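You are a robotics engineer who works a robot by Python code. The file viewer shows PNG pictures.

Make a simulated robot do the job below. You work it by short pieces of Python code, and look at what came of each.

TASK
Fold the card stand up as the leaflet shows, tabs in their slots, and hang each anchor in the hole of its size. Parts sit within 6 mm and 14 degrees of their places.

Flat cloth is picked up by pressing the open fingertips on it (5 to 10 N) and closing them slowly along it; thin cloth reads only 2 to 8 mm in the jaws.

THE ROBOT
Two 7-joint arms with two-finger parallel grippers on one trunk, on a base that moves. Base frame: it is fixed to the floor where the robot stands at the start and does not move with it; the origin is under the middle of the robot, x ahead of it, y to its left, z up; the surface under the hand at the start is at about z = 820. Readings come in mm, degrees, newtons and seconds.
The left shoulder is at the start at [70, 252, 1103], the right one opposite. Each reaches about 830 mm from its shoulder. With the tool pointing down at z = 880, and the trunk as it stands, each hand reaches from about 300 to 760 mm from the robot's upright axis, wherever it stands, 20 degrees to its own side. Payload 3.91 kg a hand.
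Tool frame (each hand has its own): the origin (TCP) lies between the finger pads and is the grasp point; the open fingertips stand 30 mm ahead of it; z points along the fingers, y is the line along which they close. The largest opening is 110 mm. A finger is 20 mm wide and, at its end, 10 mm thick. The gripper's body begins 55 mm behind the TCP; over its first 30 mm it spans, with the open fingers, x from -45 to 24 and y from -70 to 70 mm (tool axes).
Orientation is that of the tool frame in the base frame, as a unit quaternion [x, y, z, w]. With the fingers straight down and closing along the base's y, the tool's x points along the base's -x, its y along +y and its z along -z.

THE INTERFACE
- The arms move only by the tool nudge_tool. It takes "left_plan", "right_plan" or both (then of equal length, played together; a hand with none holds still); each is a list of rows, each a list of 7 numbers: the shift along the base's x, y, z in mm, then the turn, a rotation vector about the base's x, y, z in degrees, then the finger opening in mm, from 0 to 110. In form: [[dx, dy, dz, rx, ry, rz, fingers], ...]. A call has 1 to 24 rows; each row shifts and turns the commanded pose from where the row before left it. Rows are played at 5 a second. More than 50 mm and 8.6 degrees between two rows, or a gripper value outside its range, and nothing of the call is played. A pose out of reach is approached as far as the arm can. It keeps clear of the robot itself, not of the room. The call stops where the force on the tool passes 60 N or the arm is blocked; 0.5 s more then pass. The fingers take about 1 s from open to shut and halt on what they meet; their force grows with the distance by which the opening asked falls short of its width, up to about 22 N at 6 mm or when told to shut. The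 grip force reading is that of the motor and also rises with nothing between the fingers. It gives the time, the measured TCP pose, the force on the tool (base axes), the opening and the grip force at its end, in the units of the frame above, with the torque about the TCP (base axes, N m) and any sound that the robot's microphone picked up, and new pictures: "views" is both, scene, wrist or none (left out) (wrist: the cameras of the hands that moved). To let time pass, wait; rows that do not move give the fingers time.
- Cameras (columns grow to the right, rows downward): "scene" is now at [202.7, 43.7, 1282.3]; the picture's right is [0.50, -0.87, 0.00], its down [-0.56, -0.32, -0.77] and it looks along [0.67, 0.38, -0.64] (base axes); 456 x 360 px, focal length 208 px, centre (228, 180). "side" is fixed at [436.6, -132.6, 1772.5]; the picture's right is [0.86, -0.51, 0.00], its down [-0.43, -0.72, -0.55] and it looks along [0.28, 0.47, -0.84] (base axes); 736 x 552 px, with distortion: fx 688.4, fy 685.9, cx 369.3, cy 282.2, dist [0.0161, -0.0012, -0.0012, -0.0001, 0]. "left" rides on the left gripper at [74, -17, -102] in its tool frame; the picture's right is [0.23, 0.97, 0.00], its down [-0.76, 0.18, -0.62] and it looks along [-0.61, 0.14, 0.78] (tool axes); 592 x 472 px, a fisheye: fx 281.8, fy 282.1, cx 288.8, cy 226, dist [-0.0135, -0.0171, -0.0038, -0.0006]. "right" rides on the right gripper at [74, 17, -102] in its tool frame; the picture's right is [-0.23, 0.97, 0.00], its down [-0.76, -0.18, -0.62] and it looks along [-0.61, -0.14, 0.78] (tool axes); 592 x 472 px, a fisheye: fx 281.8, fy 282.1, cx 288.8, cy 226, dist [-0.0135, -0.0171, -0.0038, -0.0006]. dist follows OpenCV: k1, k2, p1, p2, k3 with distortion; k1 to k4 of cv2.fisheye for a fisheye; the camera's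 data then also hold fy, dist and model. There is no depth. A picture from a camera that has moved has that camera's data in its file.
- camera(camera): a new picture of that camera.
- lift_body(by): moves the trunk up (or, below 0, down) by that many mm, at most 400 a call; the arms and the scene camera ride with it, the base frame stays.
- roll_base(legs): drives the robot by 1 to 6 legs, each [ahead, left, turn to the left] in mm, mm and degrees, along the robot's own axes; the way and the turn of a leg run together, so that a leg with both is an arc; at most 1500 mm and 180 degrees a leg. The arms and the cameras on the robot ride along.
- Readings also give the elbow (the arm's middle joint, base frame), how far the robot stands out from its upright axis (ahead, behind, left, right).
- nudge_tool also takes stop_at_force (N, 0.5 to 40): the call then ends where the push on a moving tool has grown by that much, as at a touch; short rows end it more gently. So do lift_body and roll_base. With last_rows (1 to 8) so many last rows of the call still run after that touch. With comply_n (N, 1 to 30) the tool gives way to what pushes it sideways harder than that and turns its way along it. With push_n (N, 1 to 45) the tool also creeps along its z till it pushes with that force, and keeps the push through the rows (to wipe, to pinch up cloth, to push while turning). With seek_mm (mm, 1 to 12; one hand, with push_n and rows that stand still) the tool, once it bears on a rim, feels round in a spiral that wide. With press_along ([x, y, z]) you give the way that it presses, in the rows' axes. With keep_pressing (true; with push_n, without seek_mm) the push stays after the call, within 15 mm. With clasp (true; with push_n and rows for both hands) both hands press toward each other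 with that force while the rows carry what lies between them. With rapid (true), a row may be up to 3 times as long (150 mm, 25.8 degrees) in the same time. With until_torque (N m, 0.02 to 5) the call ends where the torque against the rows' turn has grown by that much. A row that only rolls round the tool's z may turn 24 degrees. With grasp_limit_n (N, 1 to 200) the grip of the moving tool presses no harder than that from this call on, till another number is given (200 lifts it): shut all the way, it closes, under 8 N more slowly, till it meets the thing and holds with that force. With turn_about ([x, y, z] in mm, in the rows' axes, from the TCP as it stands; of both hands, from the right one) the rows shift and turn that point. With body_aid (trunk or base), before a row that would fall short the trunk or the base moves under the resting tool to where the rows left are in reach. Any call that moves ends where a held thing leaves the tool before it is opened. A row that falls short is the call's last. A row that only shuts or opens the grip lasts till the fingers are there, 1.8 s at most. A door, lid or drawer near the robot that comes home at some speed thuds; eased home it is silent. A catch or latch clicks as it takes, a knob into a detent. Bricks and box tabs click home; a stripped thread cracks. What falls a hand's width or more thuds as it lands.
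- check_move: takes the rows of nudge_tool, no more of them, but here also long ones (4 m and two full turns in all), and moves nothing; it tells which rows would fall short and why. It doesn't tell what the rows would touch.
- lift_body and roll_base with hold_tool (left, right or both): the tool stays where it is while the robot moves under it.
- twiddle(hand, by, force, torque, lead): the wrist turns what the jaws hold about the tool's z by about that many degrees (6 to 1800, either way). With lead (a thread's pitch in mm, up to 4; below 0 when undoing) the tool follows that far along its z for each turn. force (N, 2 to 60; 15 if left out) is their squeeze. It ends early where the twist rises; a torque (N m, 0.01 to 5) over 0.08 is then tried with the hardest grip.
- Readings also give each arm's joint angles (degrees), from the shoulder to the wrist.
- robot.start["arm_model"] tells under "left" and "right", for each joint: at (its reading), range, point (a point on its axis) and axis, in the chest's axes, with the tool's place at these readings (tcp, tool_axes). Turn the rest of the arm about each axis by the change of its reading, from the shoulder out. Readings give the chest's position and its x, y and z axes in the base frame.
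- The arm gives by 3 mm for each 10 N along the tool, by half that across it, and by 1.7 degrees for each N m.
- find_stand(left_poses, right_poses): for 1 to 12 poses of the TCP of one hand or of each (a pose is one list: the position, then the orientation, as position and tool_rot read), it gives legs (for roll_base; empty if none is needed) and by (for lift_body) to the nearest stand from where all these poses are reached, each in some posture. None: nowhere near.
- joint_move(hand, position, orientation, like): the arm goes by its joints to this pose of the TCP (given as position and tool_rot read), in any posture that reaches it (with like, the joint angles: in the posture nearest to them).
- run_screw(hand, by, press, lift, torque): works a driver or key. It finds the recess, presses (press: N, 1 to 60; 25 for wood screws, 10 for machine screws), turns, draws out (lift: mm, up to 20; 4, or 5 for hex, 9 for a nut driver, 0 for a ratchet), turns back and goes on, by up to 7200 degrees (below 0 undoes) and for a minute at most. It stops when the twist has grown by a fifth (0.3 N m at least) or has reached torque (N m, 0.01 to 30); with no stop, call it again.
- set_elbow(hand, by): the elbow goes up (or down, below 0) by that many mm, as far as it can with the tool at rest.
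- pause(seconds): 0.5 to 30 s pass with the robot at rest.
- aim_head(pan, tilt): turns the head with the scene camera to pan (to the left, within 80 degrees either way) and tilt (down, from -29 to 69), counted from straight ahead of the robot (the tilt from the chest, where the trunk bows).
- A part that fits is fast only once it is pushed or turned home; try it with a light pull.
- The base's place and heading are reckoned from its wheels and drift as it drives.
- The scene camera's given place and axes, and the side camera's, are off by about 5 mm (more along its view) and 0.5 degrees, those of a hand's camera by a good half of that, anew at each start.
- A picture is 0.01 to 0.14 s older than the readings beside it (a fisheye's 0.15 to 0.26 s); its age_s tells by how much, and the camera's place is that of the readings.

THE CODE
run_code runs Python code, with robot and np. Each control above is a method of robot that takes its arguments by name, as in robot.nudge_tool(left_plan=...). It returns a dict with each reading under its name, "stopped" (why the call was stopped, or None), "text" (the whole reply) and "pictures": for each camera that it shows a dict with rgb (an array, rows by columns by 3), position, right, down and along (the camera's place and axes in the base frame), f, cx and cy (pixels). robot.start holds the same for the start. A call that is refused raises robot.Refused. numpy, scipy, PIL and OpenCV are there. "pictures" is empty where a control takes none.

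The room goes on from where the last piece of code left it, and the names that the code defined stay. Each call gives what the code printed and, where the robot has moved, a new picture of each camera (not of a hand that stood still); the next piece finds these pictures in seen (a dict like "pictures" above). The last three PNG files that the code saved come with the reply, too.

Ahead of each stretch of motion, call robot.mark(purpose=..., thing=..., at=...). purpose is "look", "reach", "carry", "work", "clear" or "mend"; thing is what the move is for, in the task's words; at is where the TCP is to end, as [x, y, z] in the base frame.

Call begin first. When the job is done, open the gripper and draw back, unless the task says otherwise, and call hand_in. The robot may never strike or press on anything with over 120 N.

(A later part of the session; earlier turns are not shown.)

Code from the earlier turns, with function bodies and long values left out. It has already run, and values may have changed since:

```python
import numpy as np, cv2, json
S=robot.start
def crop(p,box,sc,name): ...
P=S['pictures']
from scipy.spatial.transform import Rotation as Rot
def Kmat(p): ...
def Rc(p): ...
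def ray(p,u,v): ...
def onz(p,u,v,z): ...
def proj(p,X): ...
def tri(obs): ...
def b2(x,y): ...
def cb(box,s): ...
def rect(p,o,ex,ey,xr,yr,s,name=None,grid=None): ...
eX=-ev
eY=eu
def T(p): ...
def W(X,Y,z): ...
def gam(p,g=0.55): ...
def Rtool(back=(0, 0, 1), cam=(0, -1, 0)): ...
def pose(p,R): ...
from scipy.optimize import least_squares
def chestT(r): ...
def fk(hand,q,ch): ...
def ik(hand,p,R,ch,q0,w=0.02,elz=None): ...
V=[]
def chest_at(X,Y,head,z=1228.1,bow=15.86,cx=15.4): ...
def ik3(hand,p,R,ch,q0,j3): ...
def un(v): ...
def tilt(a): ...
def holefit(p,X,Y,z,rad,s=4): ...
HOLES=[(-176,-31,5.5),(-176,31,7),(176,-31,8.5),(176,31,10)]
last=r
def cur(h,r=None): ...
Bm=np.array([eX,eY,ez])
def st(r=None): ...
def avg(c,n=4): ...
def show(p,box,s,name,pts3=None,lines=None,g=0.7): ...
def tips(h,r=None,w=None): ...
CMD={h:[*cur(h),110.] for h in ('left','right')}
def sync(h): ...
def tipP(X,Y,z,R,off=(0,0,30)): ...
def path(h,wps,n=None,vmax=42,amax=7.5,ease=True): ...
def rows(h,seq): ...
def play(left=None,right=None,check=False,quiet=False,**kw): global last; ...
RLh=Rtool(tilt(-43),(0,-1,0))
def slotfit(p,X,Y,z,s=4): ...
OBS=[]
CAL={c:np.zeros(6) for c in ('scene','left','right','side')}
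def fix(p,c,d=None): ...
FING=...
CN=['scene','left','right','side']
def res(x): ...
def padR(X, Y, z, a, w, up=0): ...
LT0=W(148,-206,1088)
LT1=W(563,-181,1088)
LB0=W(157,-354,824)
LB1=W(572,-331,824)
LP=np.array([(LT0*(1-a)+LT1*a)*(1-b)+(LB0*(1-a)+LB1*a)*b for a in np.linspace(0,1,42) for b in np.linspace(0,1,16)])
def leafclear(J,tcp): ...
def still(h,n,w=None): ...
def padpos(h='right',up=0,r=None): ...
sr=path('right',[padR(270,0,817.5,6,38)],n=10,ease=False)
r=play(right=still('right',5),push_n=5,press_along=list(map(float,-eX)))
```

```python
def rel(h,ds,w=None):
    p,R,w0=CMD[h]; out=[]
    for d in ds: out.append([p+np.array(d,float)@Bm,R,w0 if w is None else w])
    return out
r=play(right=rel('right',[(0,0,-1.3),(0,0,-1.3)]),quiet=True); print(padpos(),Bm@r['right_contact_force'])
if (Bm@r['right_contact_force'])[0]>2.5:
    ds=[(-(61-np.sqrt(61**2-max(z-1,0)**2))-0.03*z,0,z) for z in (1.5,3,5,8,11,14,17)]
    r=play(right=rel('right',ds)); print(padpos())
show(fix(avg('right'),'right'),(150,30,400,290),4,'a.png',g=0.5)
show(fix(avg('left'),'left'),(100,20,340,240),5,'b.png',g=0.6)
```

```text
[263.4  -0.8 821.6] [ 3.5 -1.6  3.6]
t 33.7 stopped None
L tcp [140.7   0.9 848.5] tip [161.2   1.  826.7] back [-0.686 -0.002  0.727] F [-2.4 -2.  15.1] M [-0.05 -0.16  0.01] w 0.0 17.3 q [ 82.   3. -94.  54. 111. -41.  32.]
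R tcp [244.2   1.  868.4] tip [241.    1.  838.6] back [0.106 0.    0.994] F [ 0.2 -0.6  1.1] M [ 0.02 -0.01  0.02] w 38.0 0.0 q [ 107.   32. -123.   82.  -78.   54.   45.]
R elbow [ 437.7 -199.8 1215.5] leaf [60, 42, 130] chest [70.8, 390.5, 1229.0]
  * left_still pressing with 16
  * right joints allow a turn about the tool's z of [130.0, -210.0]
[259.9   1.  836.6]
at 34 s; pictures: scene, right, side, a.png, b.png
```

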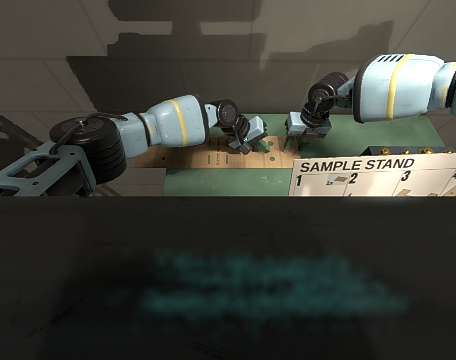

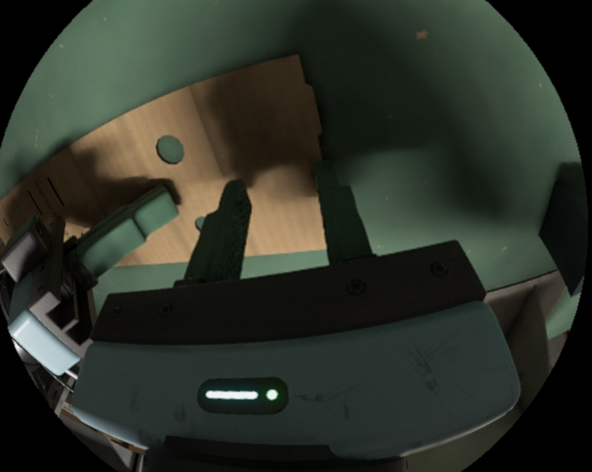

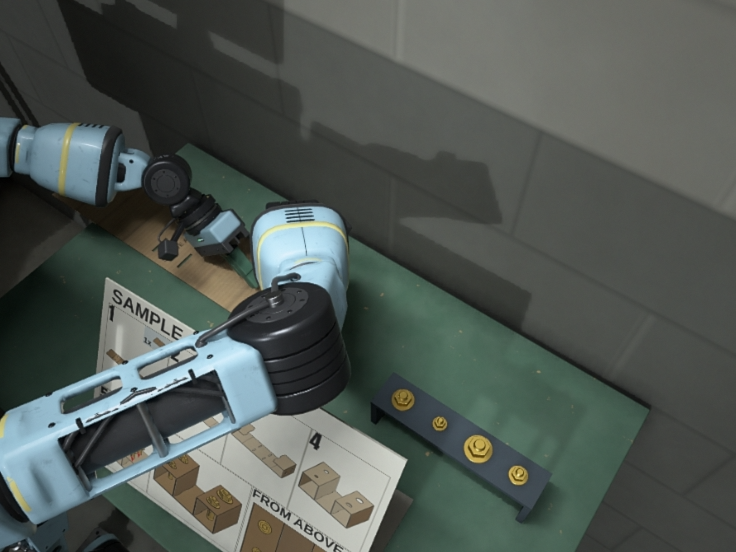

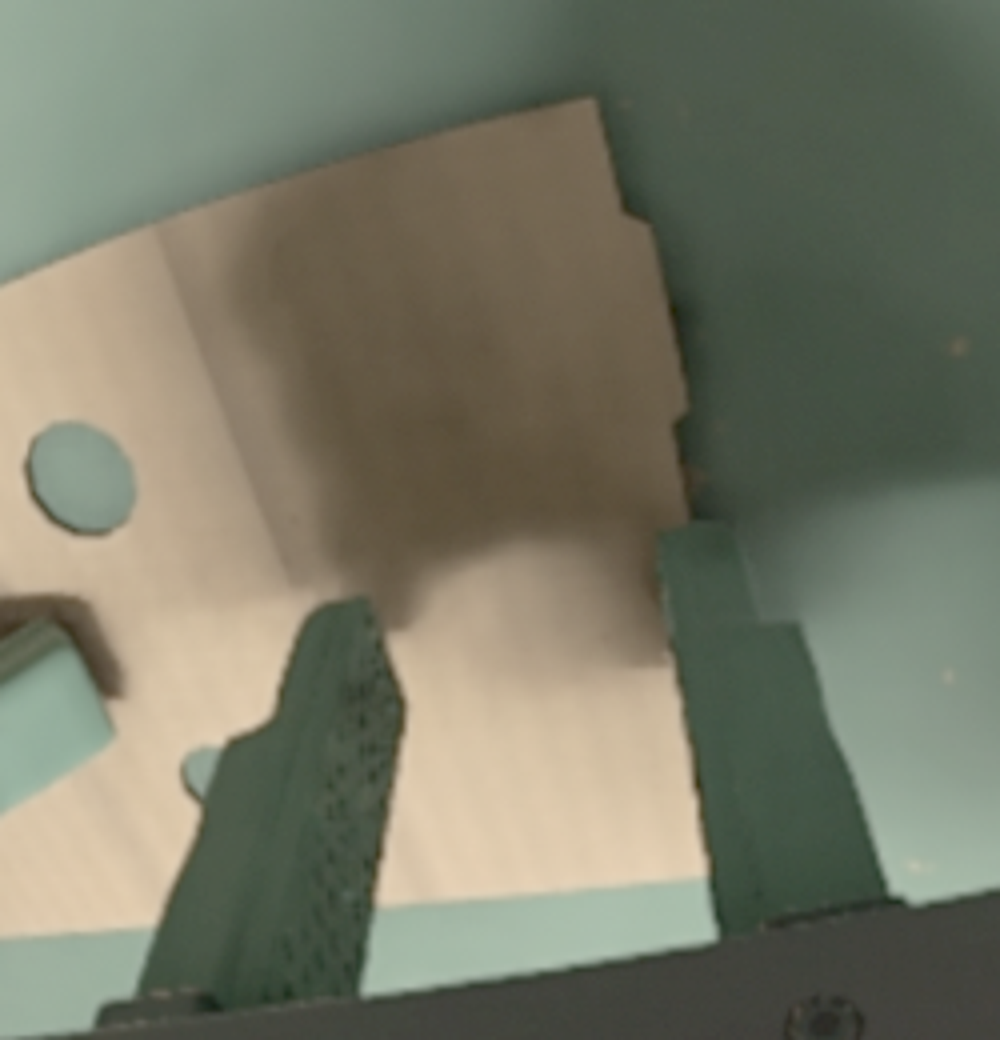

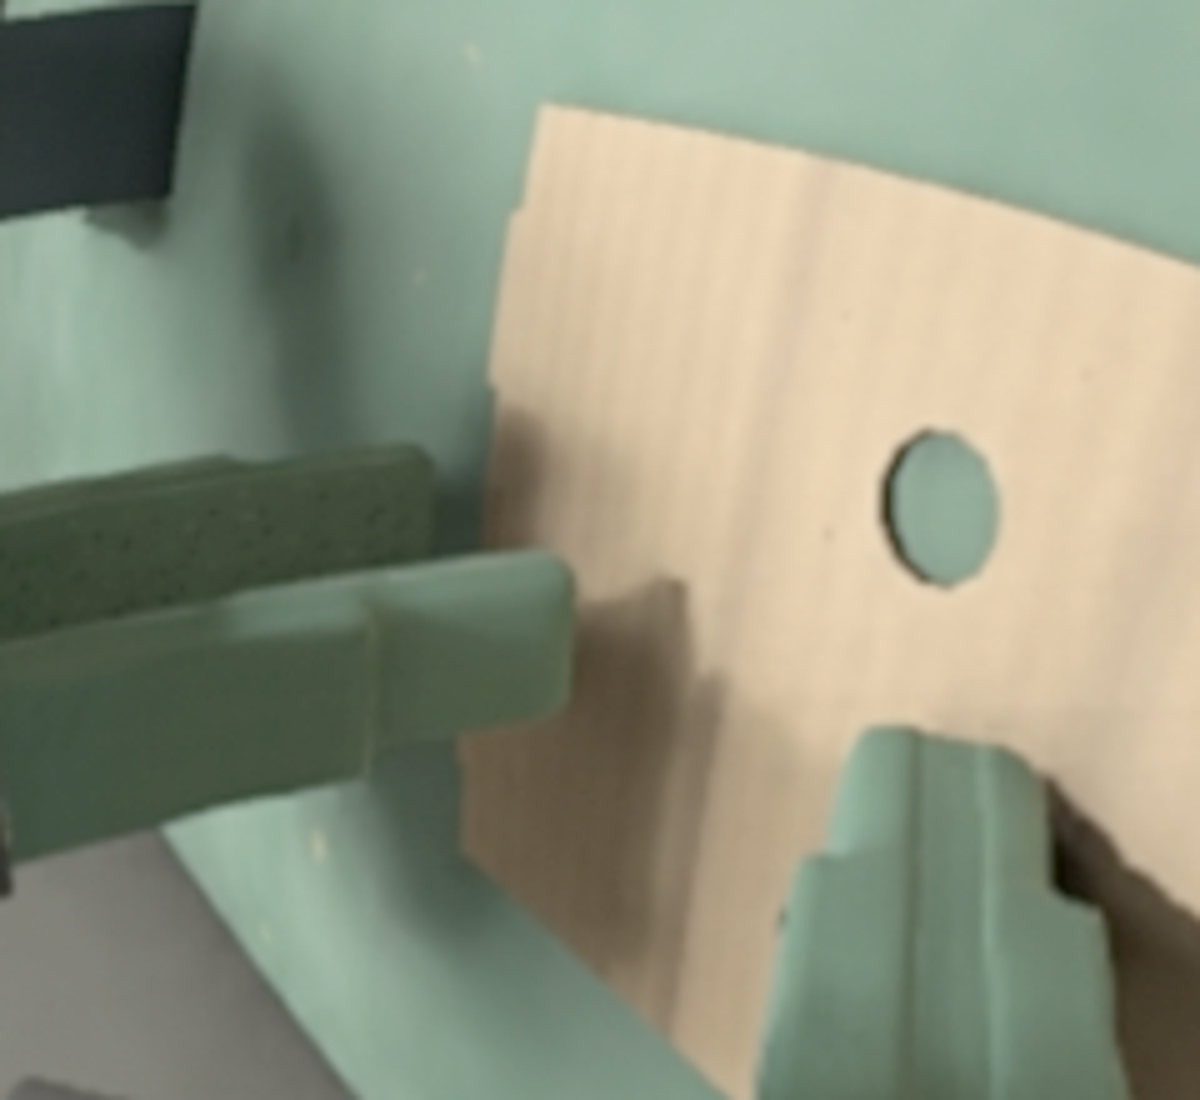

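```python
robot.mark(purpose="mend",thing="right end flap",at=list(map(float,padR(267,0,820.3,3,50)[0])))
sync('right')
sr=path('right',[padR(268,0,823,3.0,50)],n=5)
play(right=sr,quiet=True); print(padpos())
r=play(right=rel('right',[(0,0,-.5*i) for i in range(1,11)]),stop_at_force=2.0); print(padpos())
show(fix(avg('right'),'right'),(200,120,400,270),6,'a.png',g=0.5)
show(fix(avg('left'),'left'),(140,70,340,220),6,'b.png',g=0.5)
```

```text
[266.9   0.1 823.7]
t 37.0 stopped stopped in row 7 (right hand): the force on the tool changed by as much as was asked; the commanded pose now lies on the row's line, as far along as the tool got
L tcp [140.7   0.9 848.4] tip [161.3   0.9 826.6] back [-0.689  0.001  0.725] F [-2.9 -0.7 15. ] M [-0.01 -0.14 -0.03] w 0.0 17.4 q [ 82.   3. -94.  54. 111. -41.  32.]
R tcp [244.   -0.1 851.7] tip [242.5  -0.1 821.7] back [0.049 0.002 0.999] F [ 0.9 -0.3  0.9] M [ 0.03 -0.03 -0.01] w 48.4 0.1 q [ 106.   30. -124.   80.  -80.   54.   47.]
R elbow [ 425.6 -194.2 1208.7] leaf [52, 39, 133] chest [70.7, 390.5, 1229.0]
  * left_still pressing with 16
  * right joints allow a turn about the tool's z of [130.0, -220.0]
  * stopped in row 7 (right hand) the force on the tool changed by as much as was asked; the commanded pose now lies on the row's line, as far along as the tool got
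[266.7  -0.2 820.5]
at 37 s; pictures: scene, right, side, a.png, b.png
```

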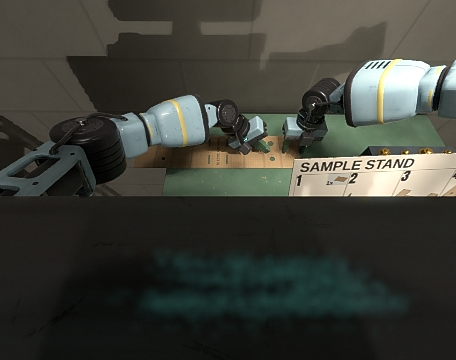

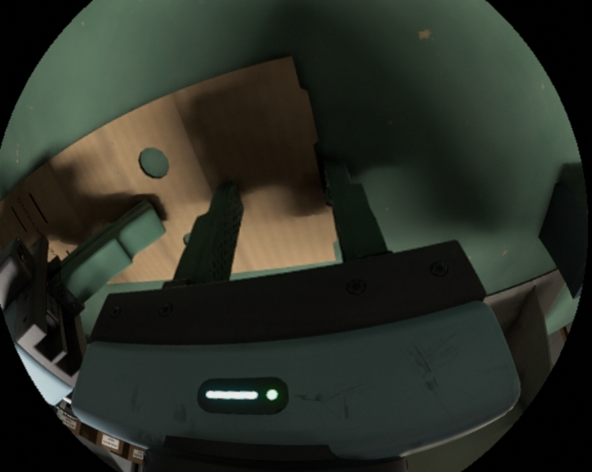

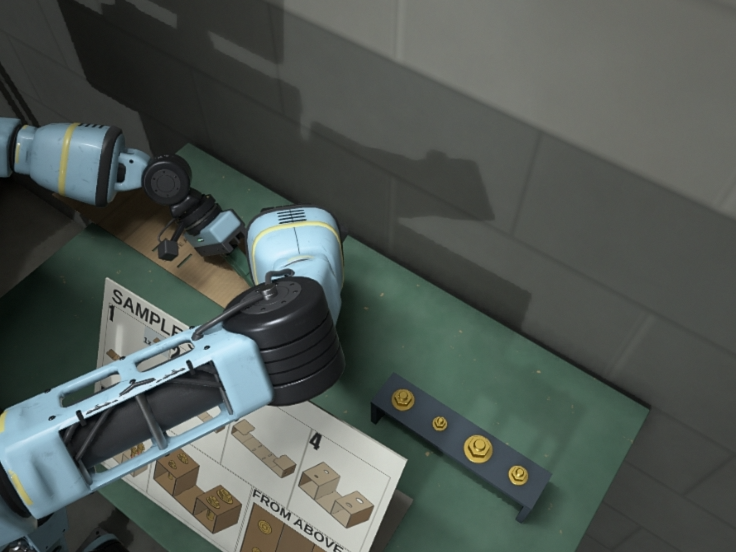

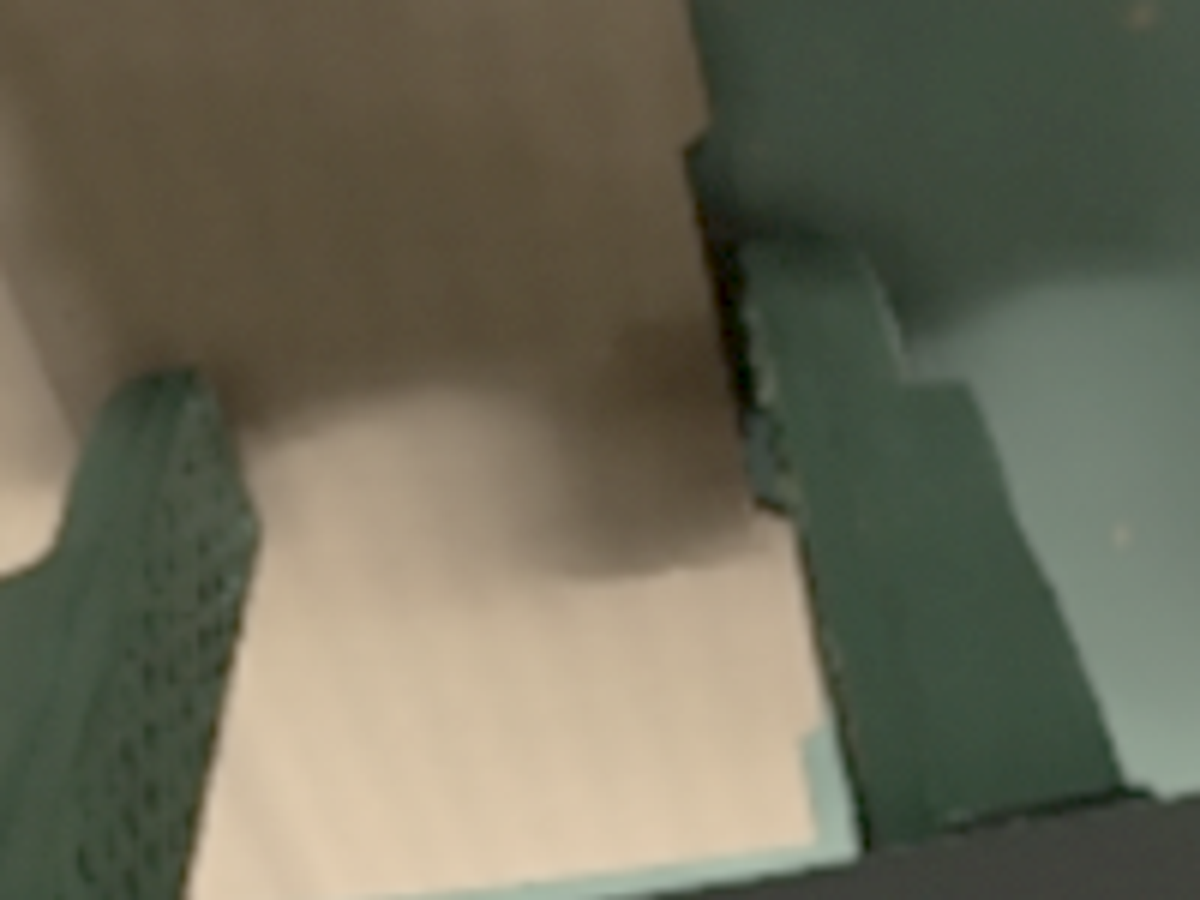

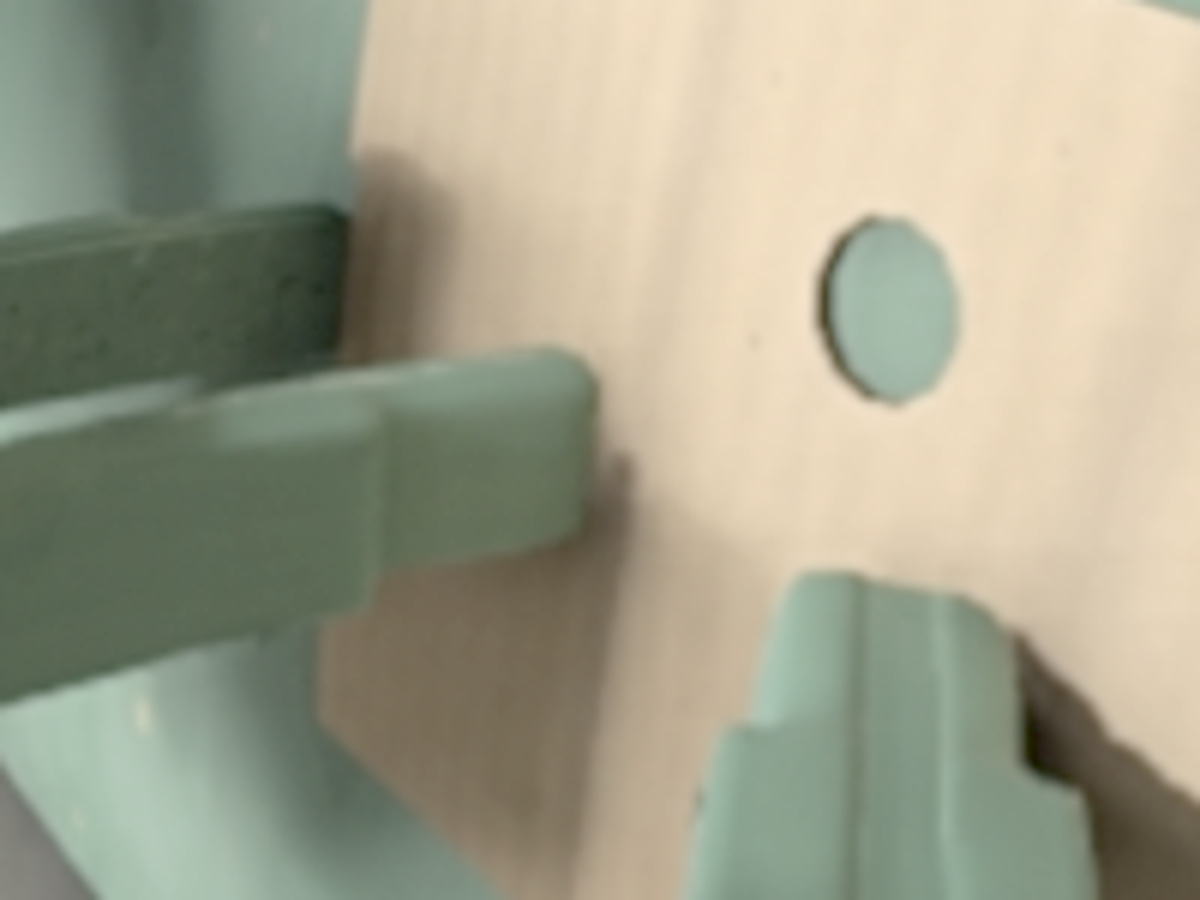

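```python
sq=rel('right',[(0,0,-.5)]*4)
for s_,w in zip(sq,(45,42,39,36)): s_[2]=w
r=play(right=sq,grasp_limit_n=2.5); print(padpos())
show(fix(avg('right'),'right'),(200,120,400,270),6,'a.png',g=0.5)
```

```text
t 38.4 stopped None
L tcp [140.7   0.9 848.4] tip [161.3   1.  826.6] back [-0.688 -0.003  0.726] F [-3.   0.2 15.5] M [-0.02 -0.14 -0.06] w 0.0 17.3 q [ 82.   3. -94.  54. 111. -41.  32.]
R tcp [244.2   0.1 852.5] tip [242.8   0.  822.5] back [0.045 0.001 0.999] F [ 2.4 -1.6  2.3] M [ 0.   -0.02  0.03] w 40.2 2.2 q [ 106.   30. -125.   80.  -81.   54.   47.]
R elbow [ 426.4 -194.4 1209.6] leaf [53, 39, 132] chest [70.8, 390.3, 1229.0]
  * left_mean force [-1.39, 2.0, 15.68]
  * left_still pressing with 16
  * right_mean force [0.36, -1.95, 1.69]
  * right joints allow a turn about the tool's z of [130.0, -220.0]
[262.9   0.  821.6]
at 38 s; pictures: scene, right, side, a.png
```

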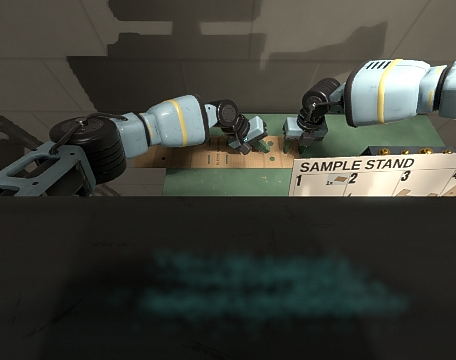

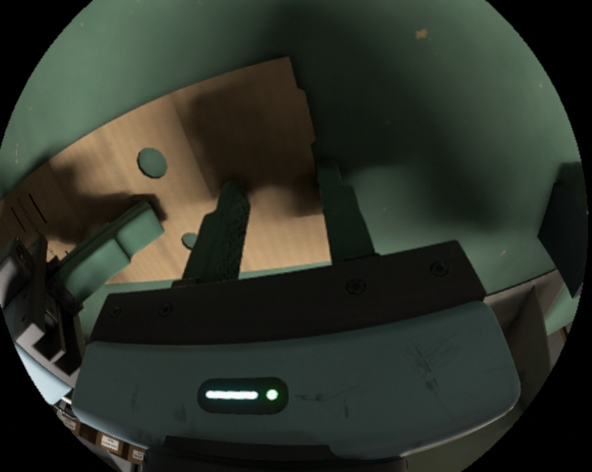

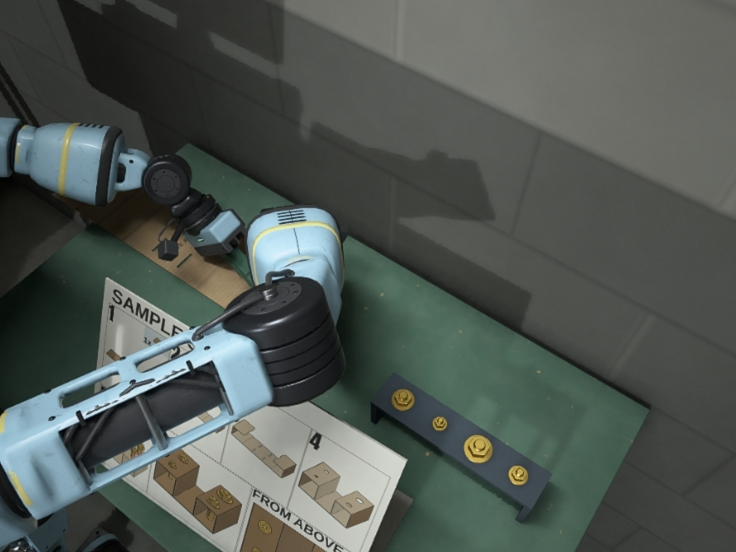

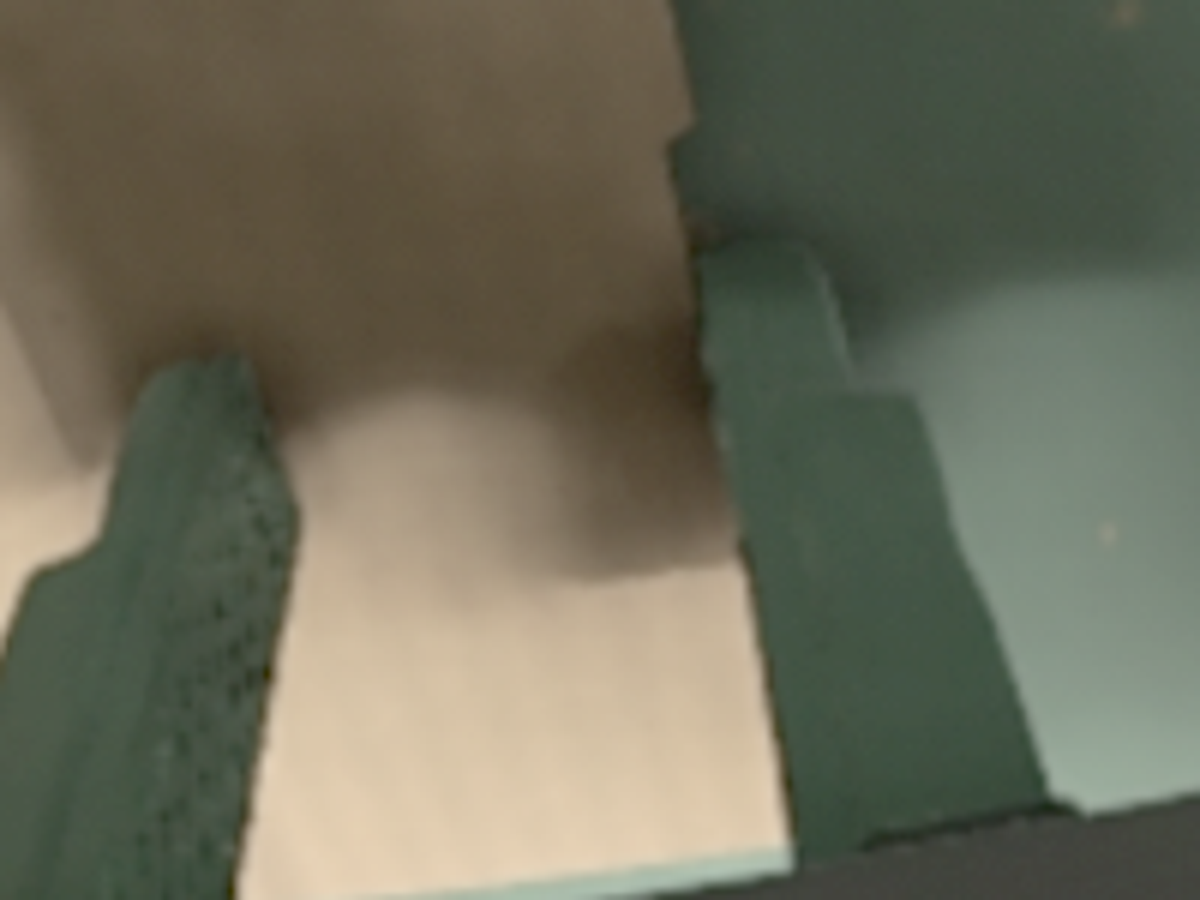

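```python
pl2=avg('left',6); pr2=avg('right',6)
show(fix(pl2,'left'),(170,90,260,170),12,'a.png',g=0.5)
d=np.clip(128+3*(pl2['rgb'].astype(float)-V[-1]['left']['rgb']),0,255).astype(np.uint8)
crop(d,(100,0,592,400),2.5,'b.png')
show(fix(pr2,'right'),(290,140,370,220),12,'c.png',g=0.45)
```

```text
at 38 s; pictures: a.png, b.png, c.png
```

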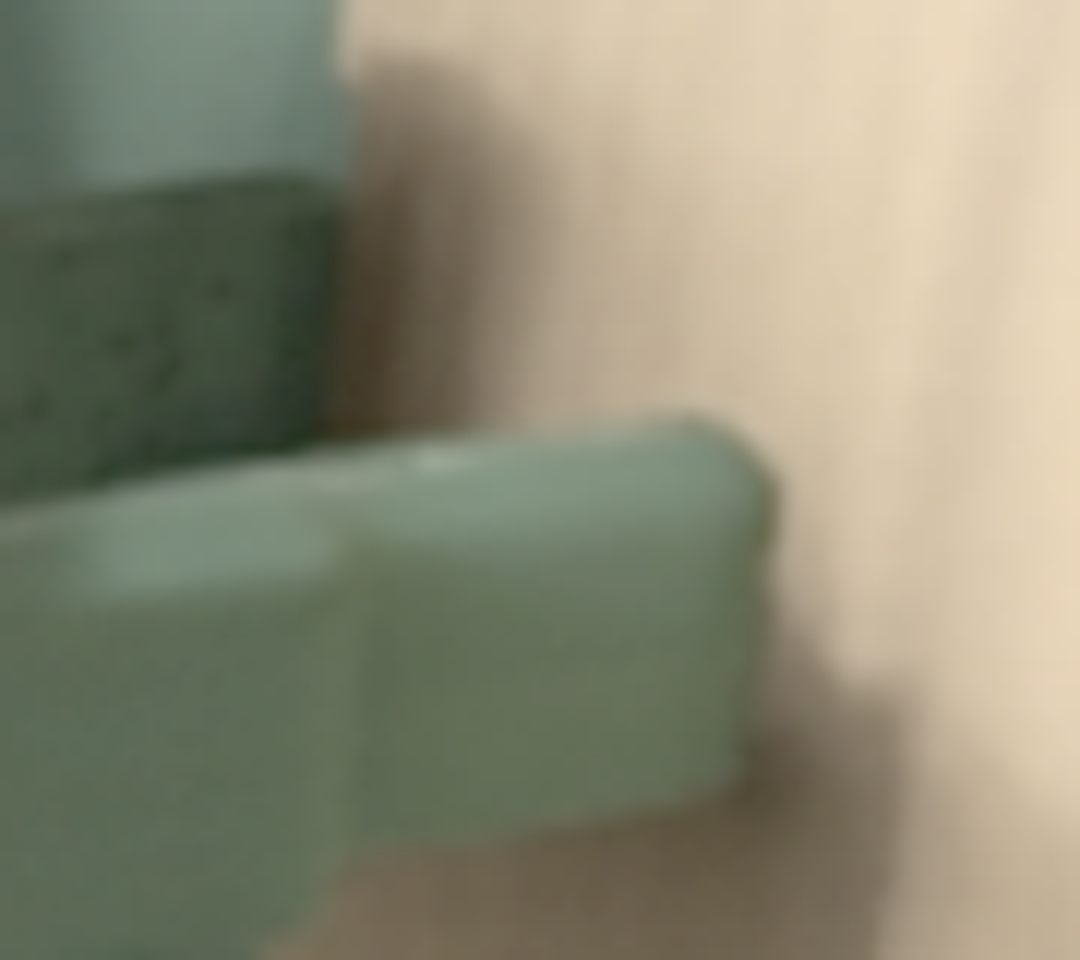

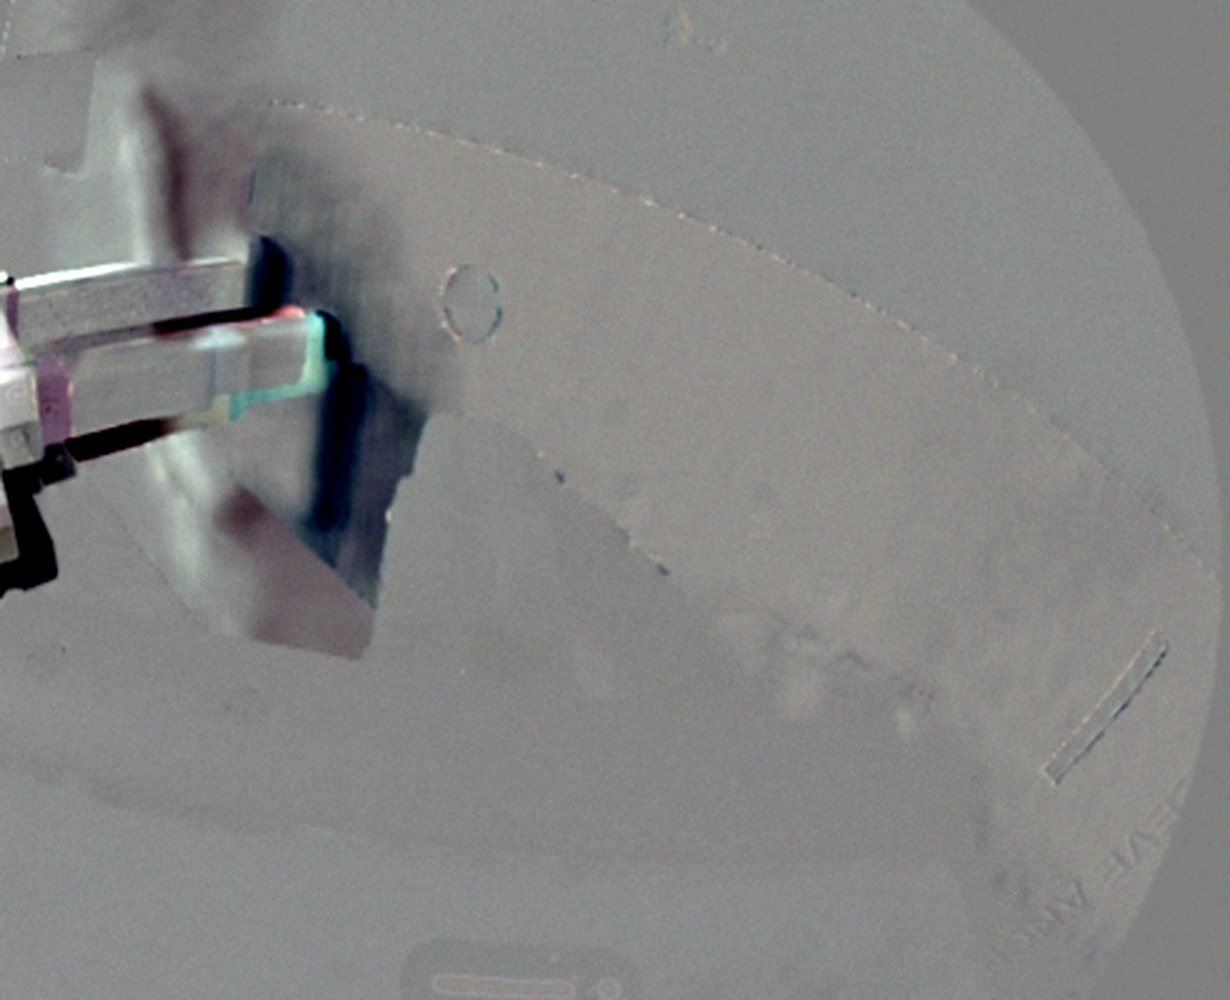

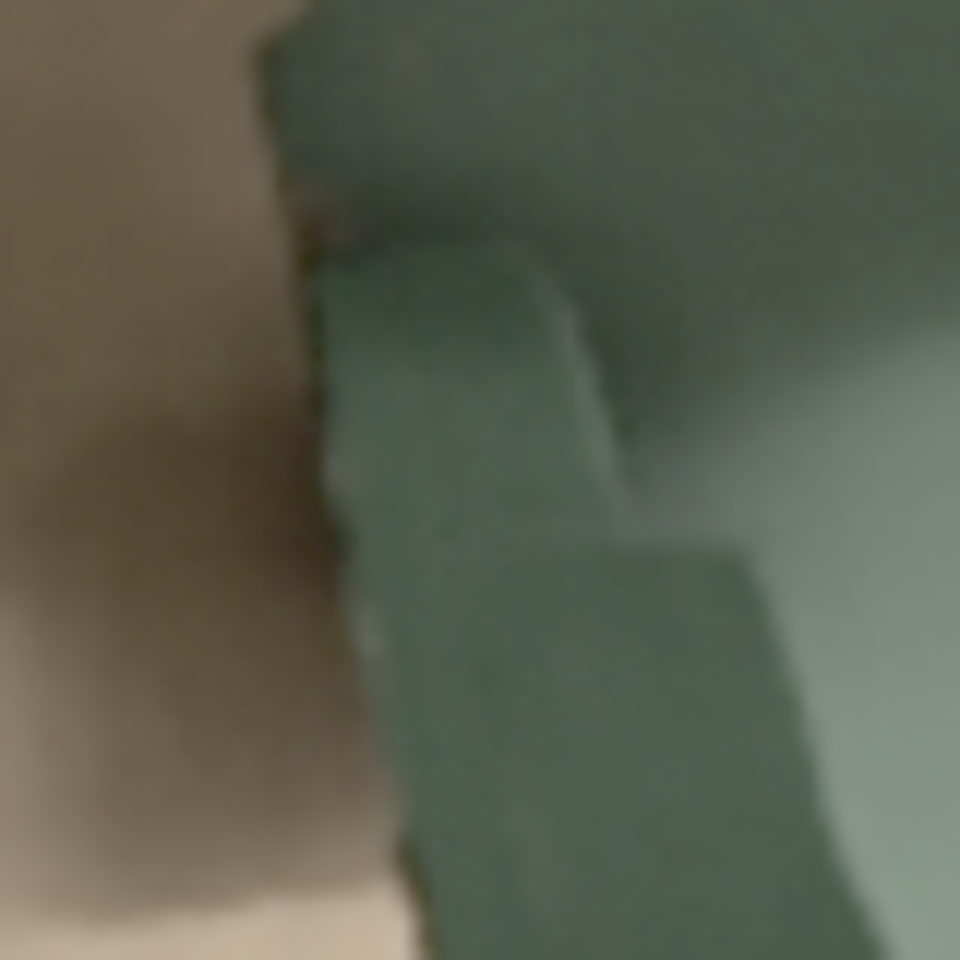

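```python
chn=chestT(last)
for X,Y,z,a,w in ((272,40,829,22,92),(272,40,829,18,105),(258,40,829,20,100),(235,40,850,20,50),(208,40,832,0,2),(200,40,832,-30,2),(200,0,832,-30,2)):
    pp,RR,_=padR(X,Y,z,a,w)
    for j3 in (-124,-140):
        q,e,Jk=ik3('right',pp,RR,chn,np.array(last['right_joint angles']),j3); print((X,Y,z,a),j3,leafclear(Jk,pp),round(e,1),end=' | ')
    print()
def padL(X,Y,z,a,w,up=0):
    R=Rtool(tilt(a),(0,-1,0)); sg=-np.sign(R[:,1]@eX)
    return [W(X,Y,z)-R@np.array([0,sg*w/2,30-up]),R,w]
for a,Y in ((-55,20),(-60,20),(-50,20)):
    pp,RR,_=padL(-266,Y,821,a,80,up=52)
    q,e,Jk=ik3('left',pp,RR,chn,np.array(last['left_joint angles']),-94); print(a,Y,q.round(0),round(e,1),T(Jk[3]),T(pp), 'inner tip',T(pp+RR@[0,np.sign(RR[:,1]@eX)*40,30]))
# wall position from the floor line seen by the left camera earlier
print('wall',[T(onz(fix(V[4]['left'],'left'),u,v,0)) for u,v in [(500,188),(540,207)]])
```

```text
(272, 40, 829, 22) -124 [49, 45, 168] 0.0 | (272, 40, 829, 22) -140 [79, 67, 168] 0.0 | 
(272, 40, 829, 18) -124 [51, 49, 169] 0.0 | (272, 40, 829, 18) -140 [82, 72, 169] 0.0 | 
(258, 40, 829, 20) -124 [50, 48, 169] 0.0 | (258, 40, 829, 20) -140 [81, 72, 169] 0.0 | 
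(235, 40, 850, 20) -124 [58, 56, 168] 0.0 | (235, 40, 850, 20) -140 [90, 77, 168] 0.0 | 
(208, 40, 832, 0) -124 [49, 47, 174] 0.0 | (208, 40, 832, 0) -140 [79, 81, 174] 0.0 | 
(200, 40, 832, -30) -124 [16, 16, 191] 0.0 | (200, 40, 832, -30) -140 [39, 39, 191] 0.0 | 
(200, 0, 832, -30) -124 [31, 31, 154] 0.0 | (200, 0, 832, -30) -140 [63, 63, 154] 0.0 | 
-55 20 [ 80.  38. -94.  48. 150. -66. -19.] 0.0 [-402.9 -249.7 1098.3] [-225.    20.   841.1] inner tip [-177.5   20.   856.7]
-60 20 [ 79.  37. -94.  44. 156. -70. -23.] 0.0 [-396.4 -248.3 1091.9] [-226.9   20.   844.6] inner tip [-181.    20.   864.3]
-50 20 [ 81.  39. -94.  52. 143. -62. -14.] 0.0 [-407.1 -250.2 1103.6] [-223.4   20.   837.5] inner tip [-174.7   20.   848.9]
wall [array([-946.4,  159.6,    0. ]), array([-1254.6,   116.1,     0. ])]
at 38 s; pictures: none, as the robot has not moved
```

```python
sync('left'); sync('right'); CMD['right'][2]=40.
sl=path('left',[(tipP(120,3,872,RLh),RLh,0),padL(-200,20,865,-48,60),padL(-298,20,838,-50,76)],n=16)
sr=path('right',[padR(268,3,830,4,46),padR(274,40,831,21,94)],n=16)
if play(left=sl,right=sr,check=True):
    robot.mark(purpose="reach",thing="left end flap",at=list(map(float,padL(-268,20,821,-50,76,up=52)[0])))
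    play(left=sl,right=sr,grasp_limit_n=200); print(padpos('left'),padpos())
    pl=fix(avg('left'),'left'); pr=fix(avg('right'),'right')
    rect(pl,W(0,0,821.7),eX,-eY,(-290,40),(-80,80),4.5,'a.png',10)
    rect(pr,W(0,0,821.7),eX,-eY,(-40,290),(-80,80),4.5,'b.png',10)
```

```text
check: every row is in reach
t 42.8 stopped None
L tcp [-297.2   21.   879.8] tip [-274.4   20.8  860.2] back [-0.758  0.005  0.652] F [-0.   0.2  0.7] M [-0.02 -0.02  0.02] w 76.7 0.1 q [ 78.  45. -79.  51. 132. -74. -12.]
R tcp [241.3  39.  874.1] tip [230.4  38.9 846.1] back [0.362 0.003 0.932] F [ 0.8 -0.1 -0.2] M [-0.02 -0.   -0.03] w 93.1 0.1 q [  99.   34. -111.   69.  -64.   54.   24.]
R elbow [ 446.9 -204.5 1179.8] leaf [25, 22, 168] chest [73.7, 389.9, 1228.5]
  * left joints allow a turn about the tool's z of [160.0, -190.0]
  * right joints allow a turn about the tool's z of [160.0, -200.0]
[-299.4   20.7  831.2] [273.8  38.9 829.3]
at 43 s; pictures: scene, right, left, side, a.png, b.png
```

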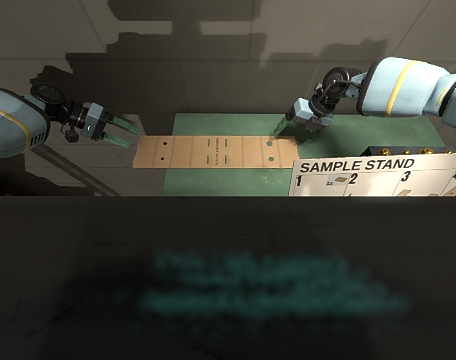

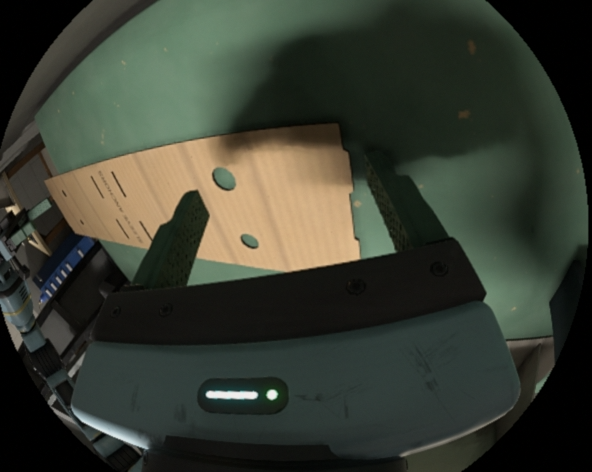

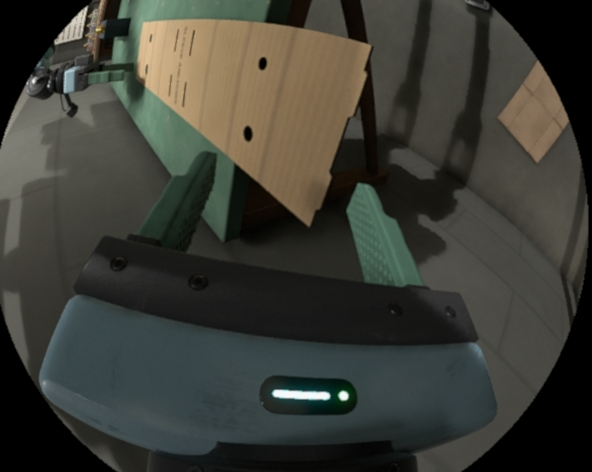

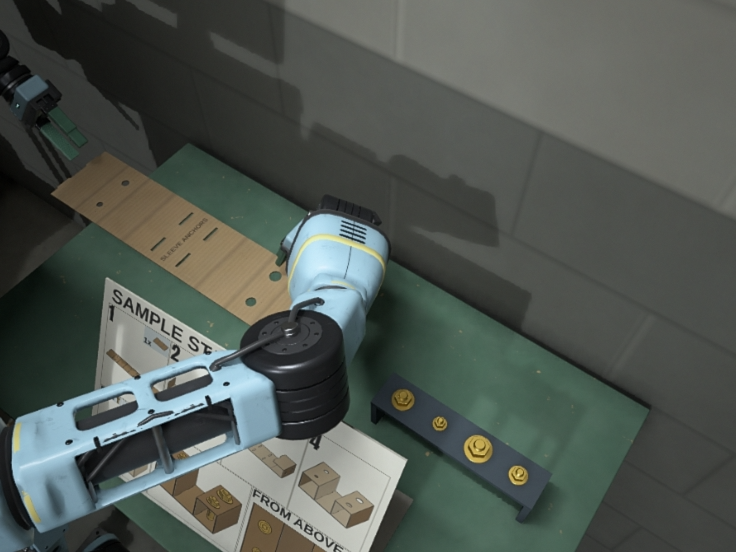

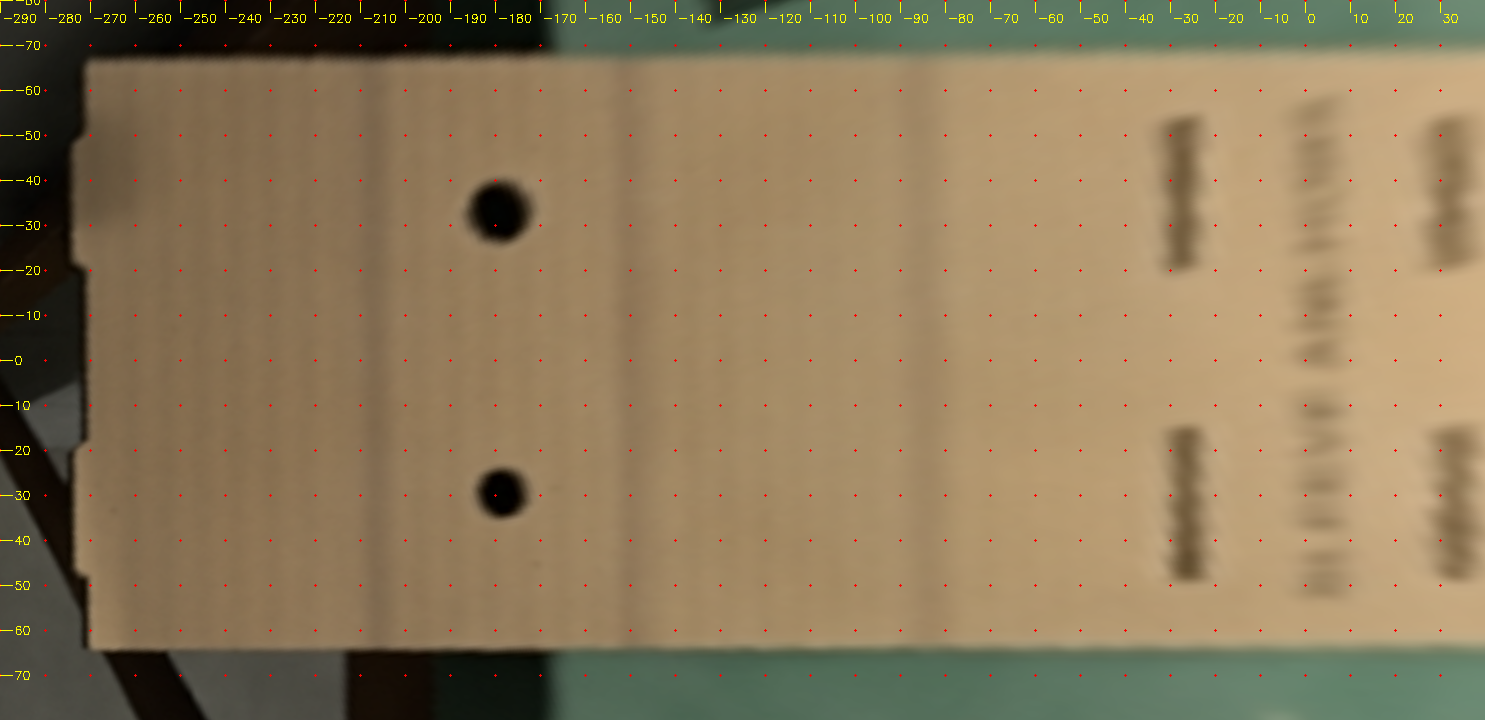

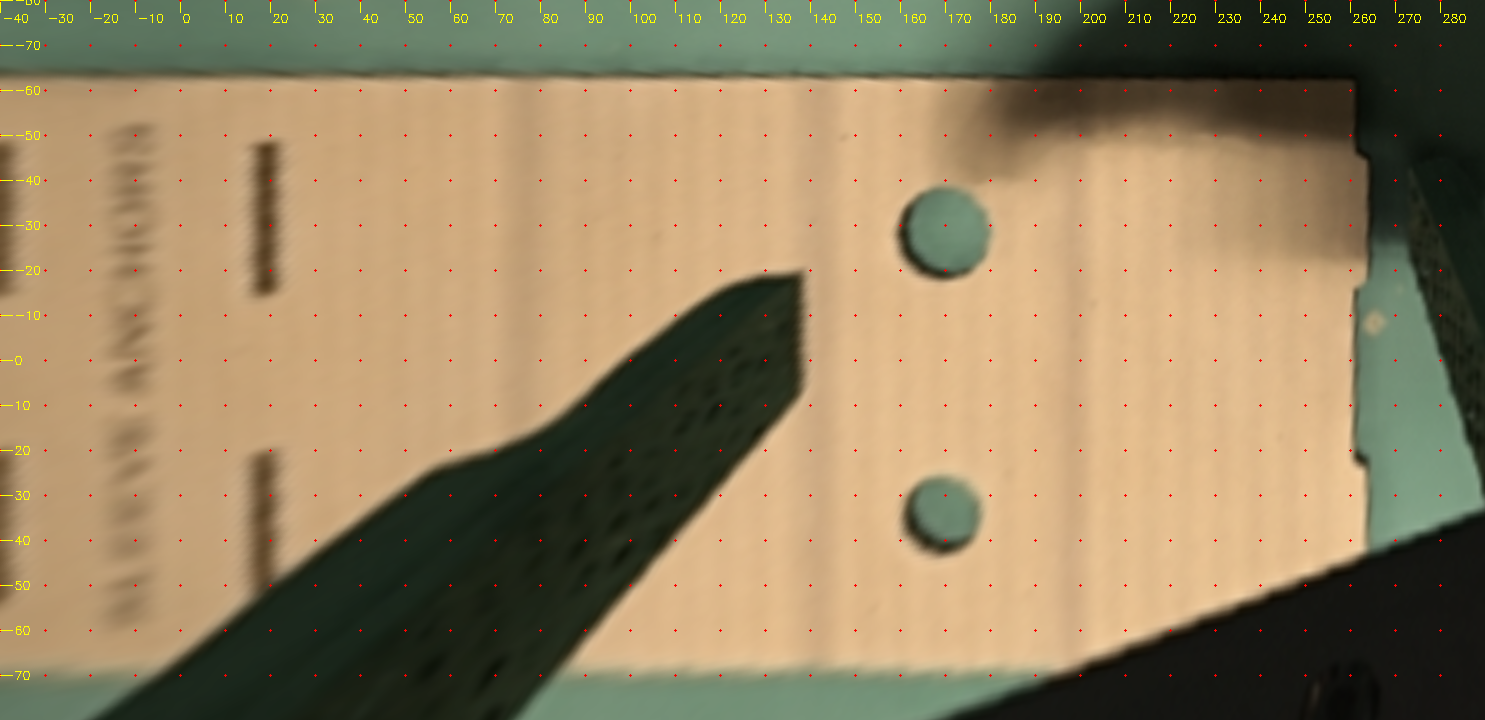

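```python
V.append(dict(seen)); print(len(V))
def feats(c,p,off=(0,0)):
    pf=fix(p,c); o=[]
    for X,Y,rad in HOLES:
        uv,inf=holefit(pf,X+off[0],Y+off[1],821.3,rad)
        if inf[2]>0.86: o.append((c,p,'h',np.sign(X),np.sign(Y),uv))
    for X in (-28.5,28.5):
        for Y in (-33.5,33.5):
            uv,inf=slotfit(pf,X+off[0],Y+off[1],821.3)
            if inf[2]>0.86: o.append((c,p,'s',np.sign(X),np.sign(Y),uv))
    return o
OB=[(o,0) for o in OBS]
for v in (V[-3],V[-2]):
    for c in ('left','right'): OB+=[(o,0) for o in feats(c,v[c])]
for c in ('left','right','scene','side'): OB+=[(o,1) for o in feats(c,V[-1][c],(-2,0))]
vid={}
for o,_ in OB: vid.setdefault(id(o[1]),len(vid))
def res(x):
    d={c:x[6*i:6*i+6] for i,c in enumerate(CN)}; hx,hy,sx,sy,fw=x[24:29]; ps=x[29:35].reshape(2,3); dv=x[35:].reshape(-1,6); e=[]
    for (c,p,t,a,b,uv),k in OB:
        X0,Y0,yaw=ps[k]; ca,sa=np.cos(np.radians(yaw)),np.sin(np.radians(yaw))
        u,v=(a*hx,b*hy) if t=='h' else (a*sx,b*sy)
        e+=list((proj(fix(p,c,d[c]+dv[vid[id(p)]]),W(X0+ca*u-sa*v,Y0+sa*u+ca*v,821.4))[0]-uv)/0.5)
    for c,pt,uv in FING:
        p0,R_=cur(c,S); e+=list((proj(fix(P[c],c,d[c]),p0+R_@(np.array(pt)*[fw/10,1,1]))[0]-uv)/0.7)
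    for c in CN:
        k=1 if c in('scene','side') else .6
        e+=list(d[c][:3]/(np.array([5,5,7])*k*(2 if c=='side' else 1)))+list(d[c][3:]/(.5*k))
    e+=list((dv/[.7,.7,.7,.08,.08,.08]).ravel())
    return np.array(e)
s=least_squares(res,np.r_[np.concatenate([CAL[c] for c in CN]),176,31,28.6,33.5,9.3,0,0,0,-2,0,0,np.zeros(6*len(vid))],loss='soft_l1',max_nfev=25)
for i,c in enumerate(CN): CAL[c]=s.x[6*i:6*i+6]; print(c,np.round(CAL[c],2).tolist())
print(np.round(s.x[24:35],2).tolist()); print(s.x[35:].reshape(-1,6)); print(np.abs(s.fun).mean(), s.fun[2*len(OB):2*len(OB)+16]*.7)
def predict(h,seq,show_=True):
    ch=chestT(last); q=np.array(last[h+'_joint angles'],float); p0,R0_,_=fk(h,q,ch); off=p0-cur(h)[0]; out=[]
    for p,R,_ in seq:
        for it in range(3):
            pp,RR,J=fk(h,q,ch); e=np.r_[p+off-pp,np.degrees(Rot.from_matrix(R@RR.T).as_rotvec())]
            Jm=np.zeros((6,7))
            for i in range(7):
                dq=q.copy(); dq[i]+=.1; p2,R2,_=fk(h,dq,ch); Jm[:,i]=np.r_[p2-pp,np.degrees(Rot.from_matrix(R2@RR.T).as_rotvec())]/.1
            q=q+np.linalg.pinv(Jm)@e
            if q[2]<-124 and it<2:
                n=np.linalg.svd(Jm)[2][-1]; q=q+n*(-124-q[2])/n[2]
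        pp,RR,J=fk(h,q,ch); out.append((q.copy(),min(leafclear(J,pp))))
    if show_: print('pred',h,'leaf',[o[1] for o in out],'q end',out[-1][0].round(0))
    return min(o[1] for o in out)
pl=fix(avg('left'),'left'); pr=fix(avg('right'),'right')
rect(pl,W(0,0,821.7),eX,-eY,(-290,40),(-80,80),4.5,'a.png',10)
rect(pr,W(0,0,821.7),eX,-eY,(-40,290),(-80,80),4.5,'b.png',10);
```

```text
10
scene [0.38, 1.8, -4.85, -0.18, 0.1, 0.09]
left [0.75, 1.32, -0.06, 0.11, 0.44, -0.11]
right [5.69, -0.64, -0.07, 0.22, -0.22, 0.37]
side [6.93, 10.89, -4.45, 0.05, 0.0, 0.32]
[176.97, 30.76, 29.16, 33.89, 9.28, -1.54, 0.62, -0.05, -5.24, -0.29, -0.15]
[[ 0.  -0.  -0.   0.   0.   0. ]
 [ 0.1  0.   0.2 -0.   0.   0. ]
 [ 0.1 -0.   0.6 -0.   0.  -0. ]
 [-0.1 -1.8 -0.5  0.  -0.  -0. ]
 [ 1.2 -1.7 -0.1  0.   0.  -0. ]
 [ 0.1 -0.   0.   0.   0.  -0. ]
 [ 0.2 -2.  -0.7  0.   0.   0. ]
 [ 0.6 -1.4  0.1  0.   0.   0. ]
 [ 0.3 -3.6 -0.9  0.   0.  -0. ]
 [-1.1 -1.  -0.7  0.  -0.   0. ]
 [ 1.2 -0.2  0.   0.   0.   0. ]
 [ 0.3 -0.9 -0.1  0.   0.   0. ]
 [-0.   0.  -0.  -0.  -0.   0. ]
 [-0.1  0.  -0.  -0.  -0.   0. ]]
0.4139885052388093 [-0.7 -0.2  0.3  0.6  0.1  1.4  0.3  1.  -0.7  0.5 -0.4 -0.3 -0.1  1.  -0.1  0.9]
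at 43 s; pictures: a.png, b.png
```

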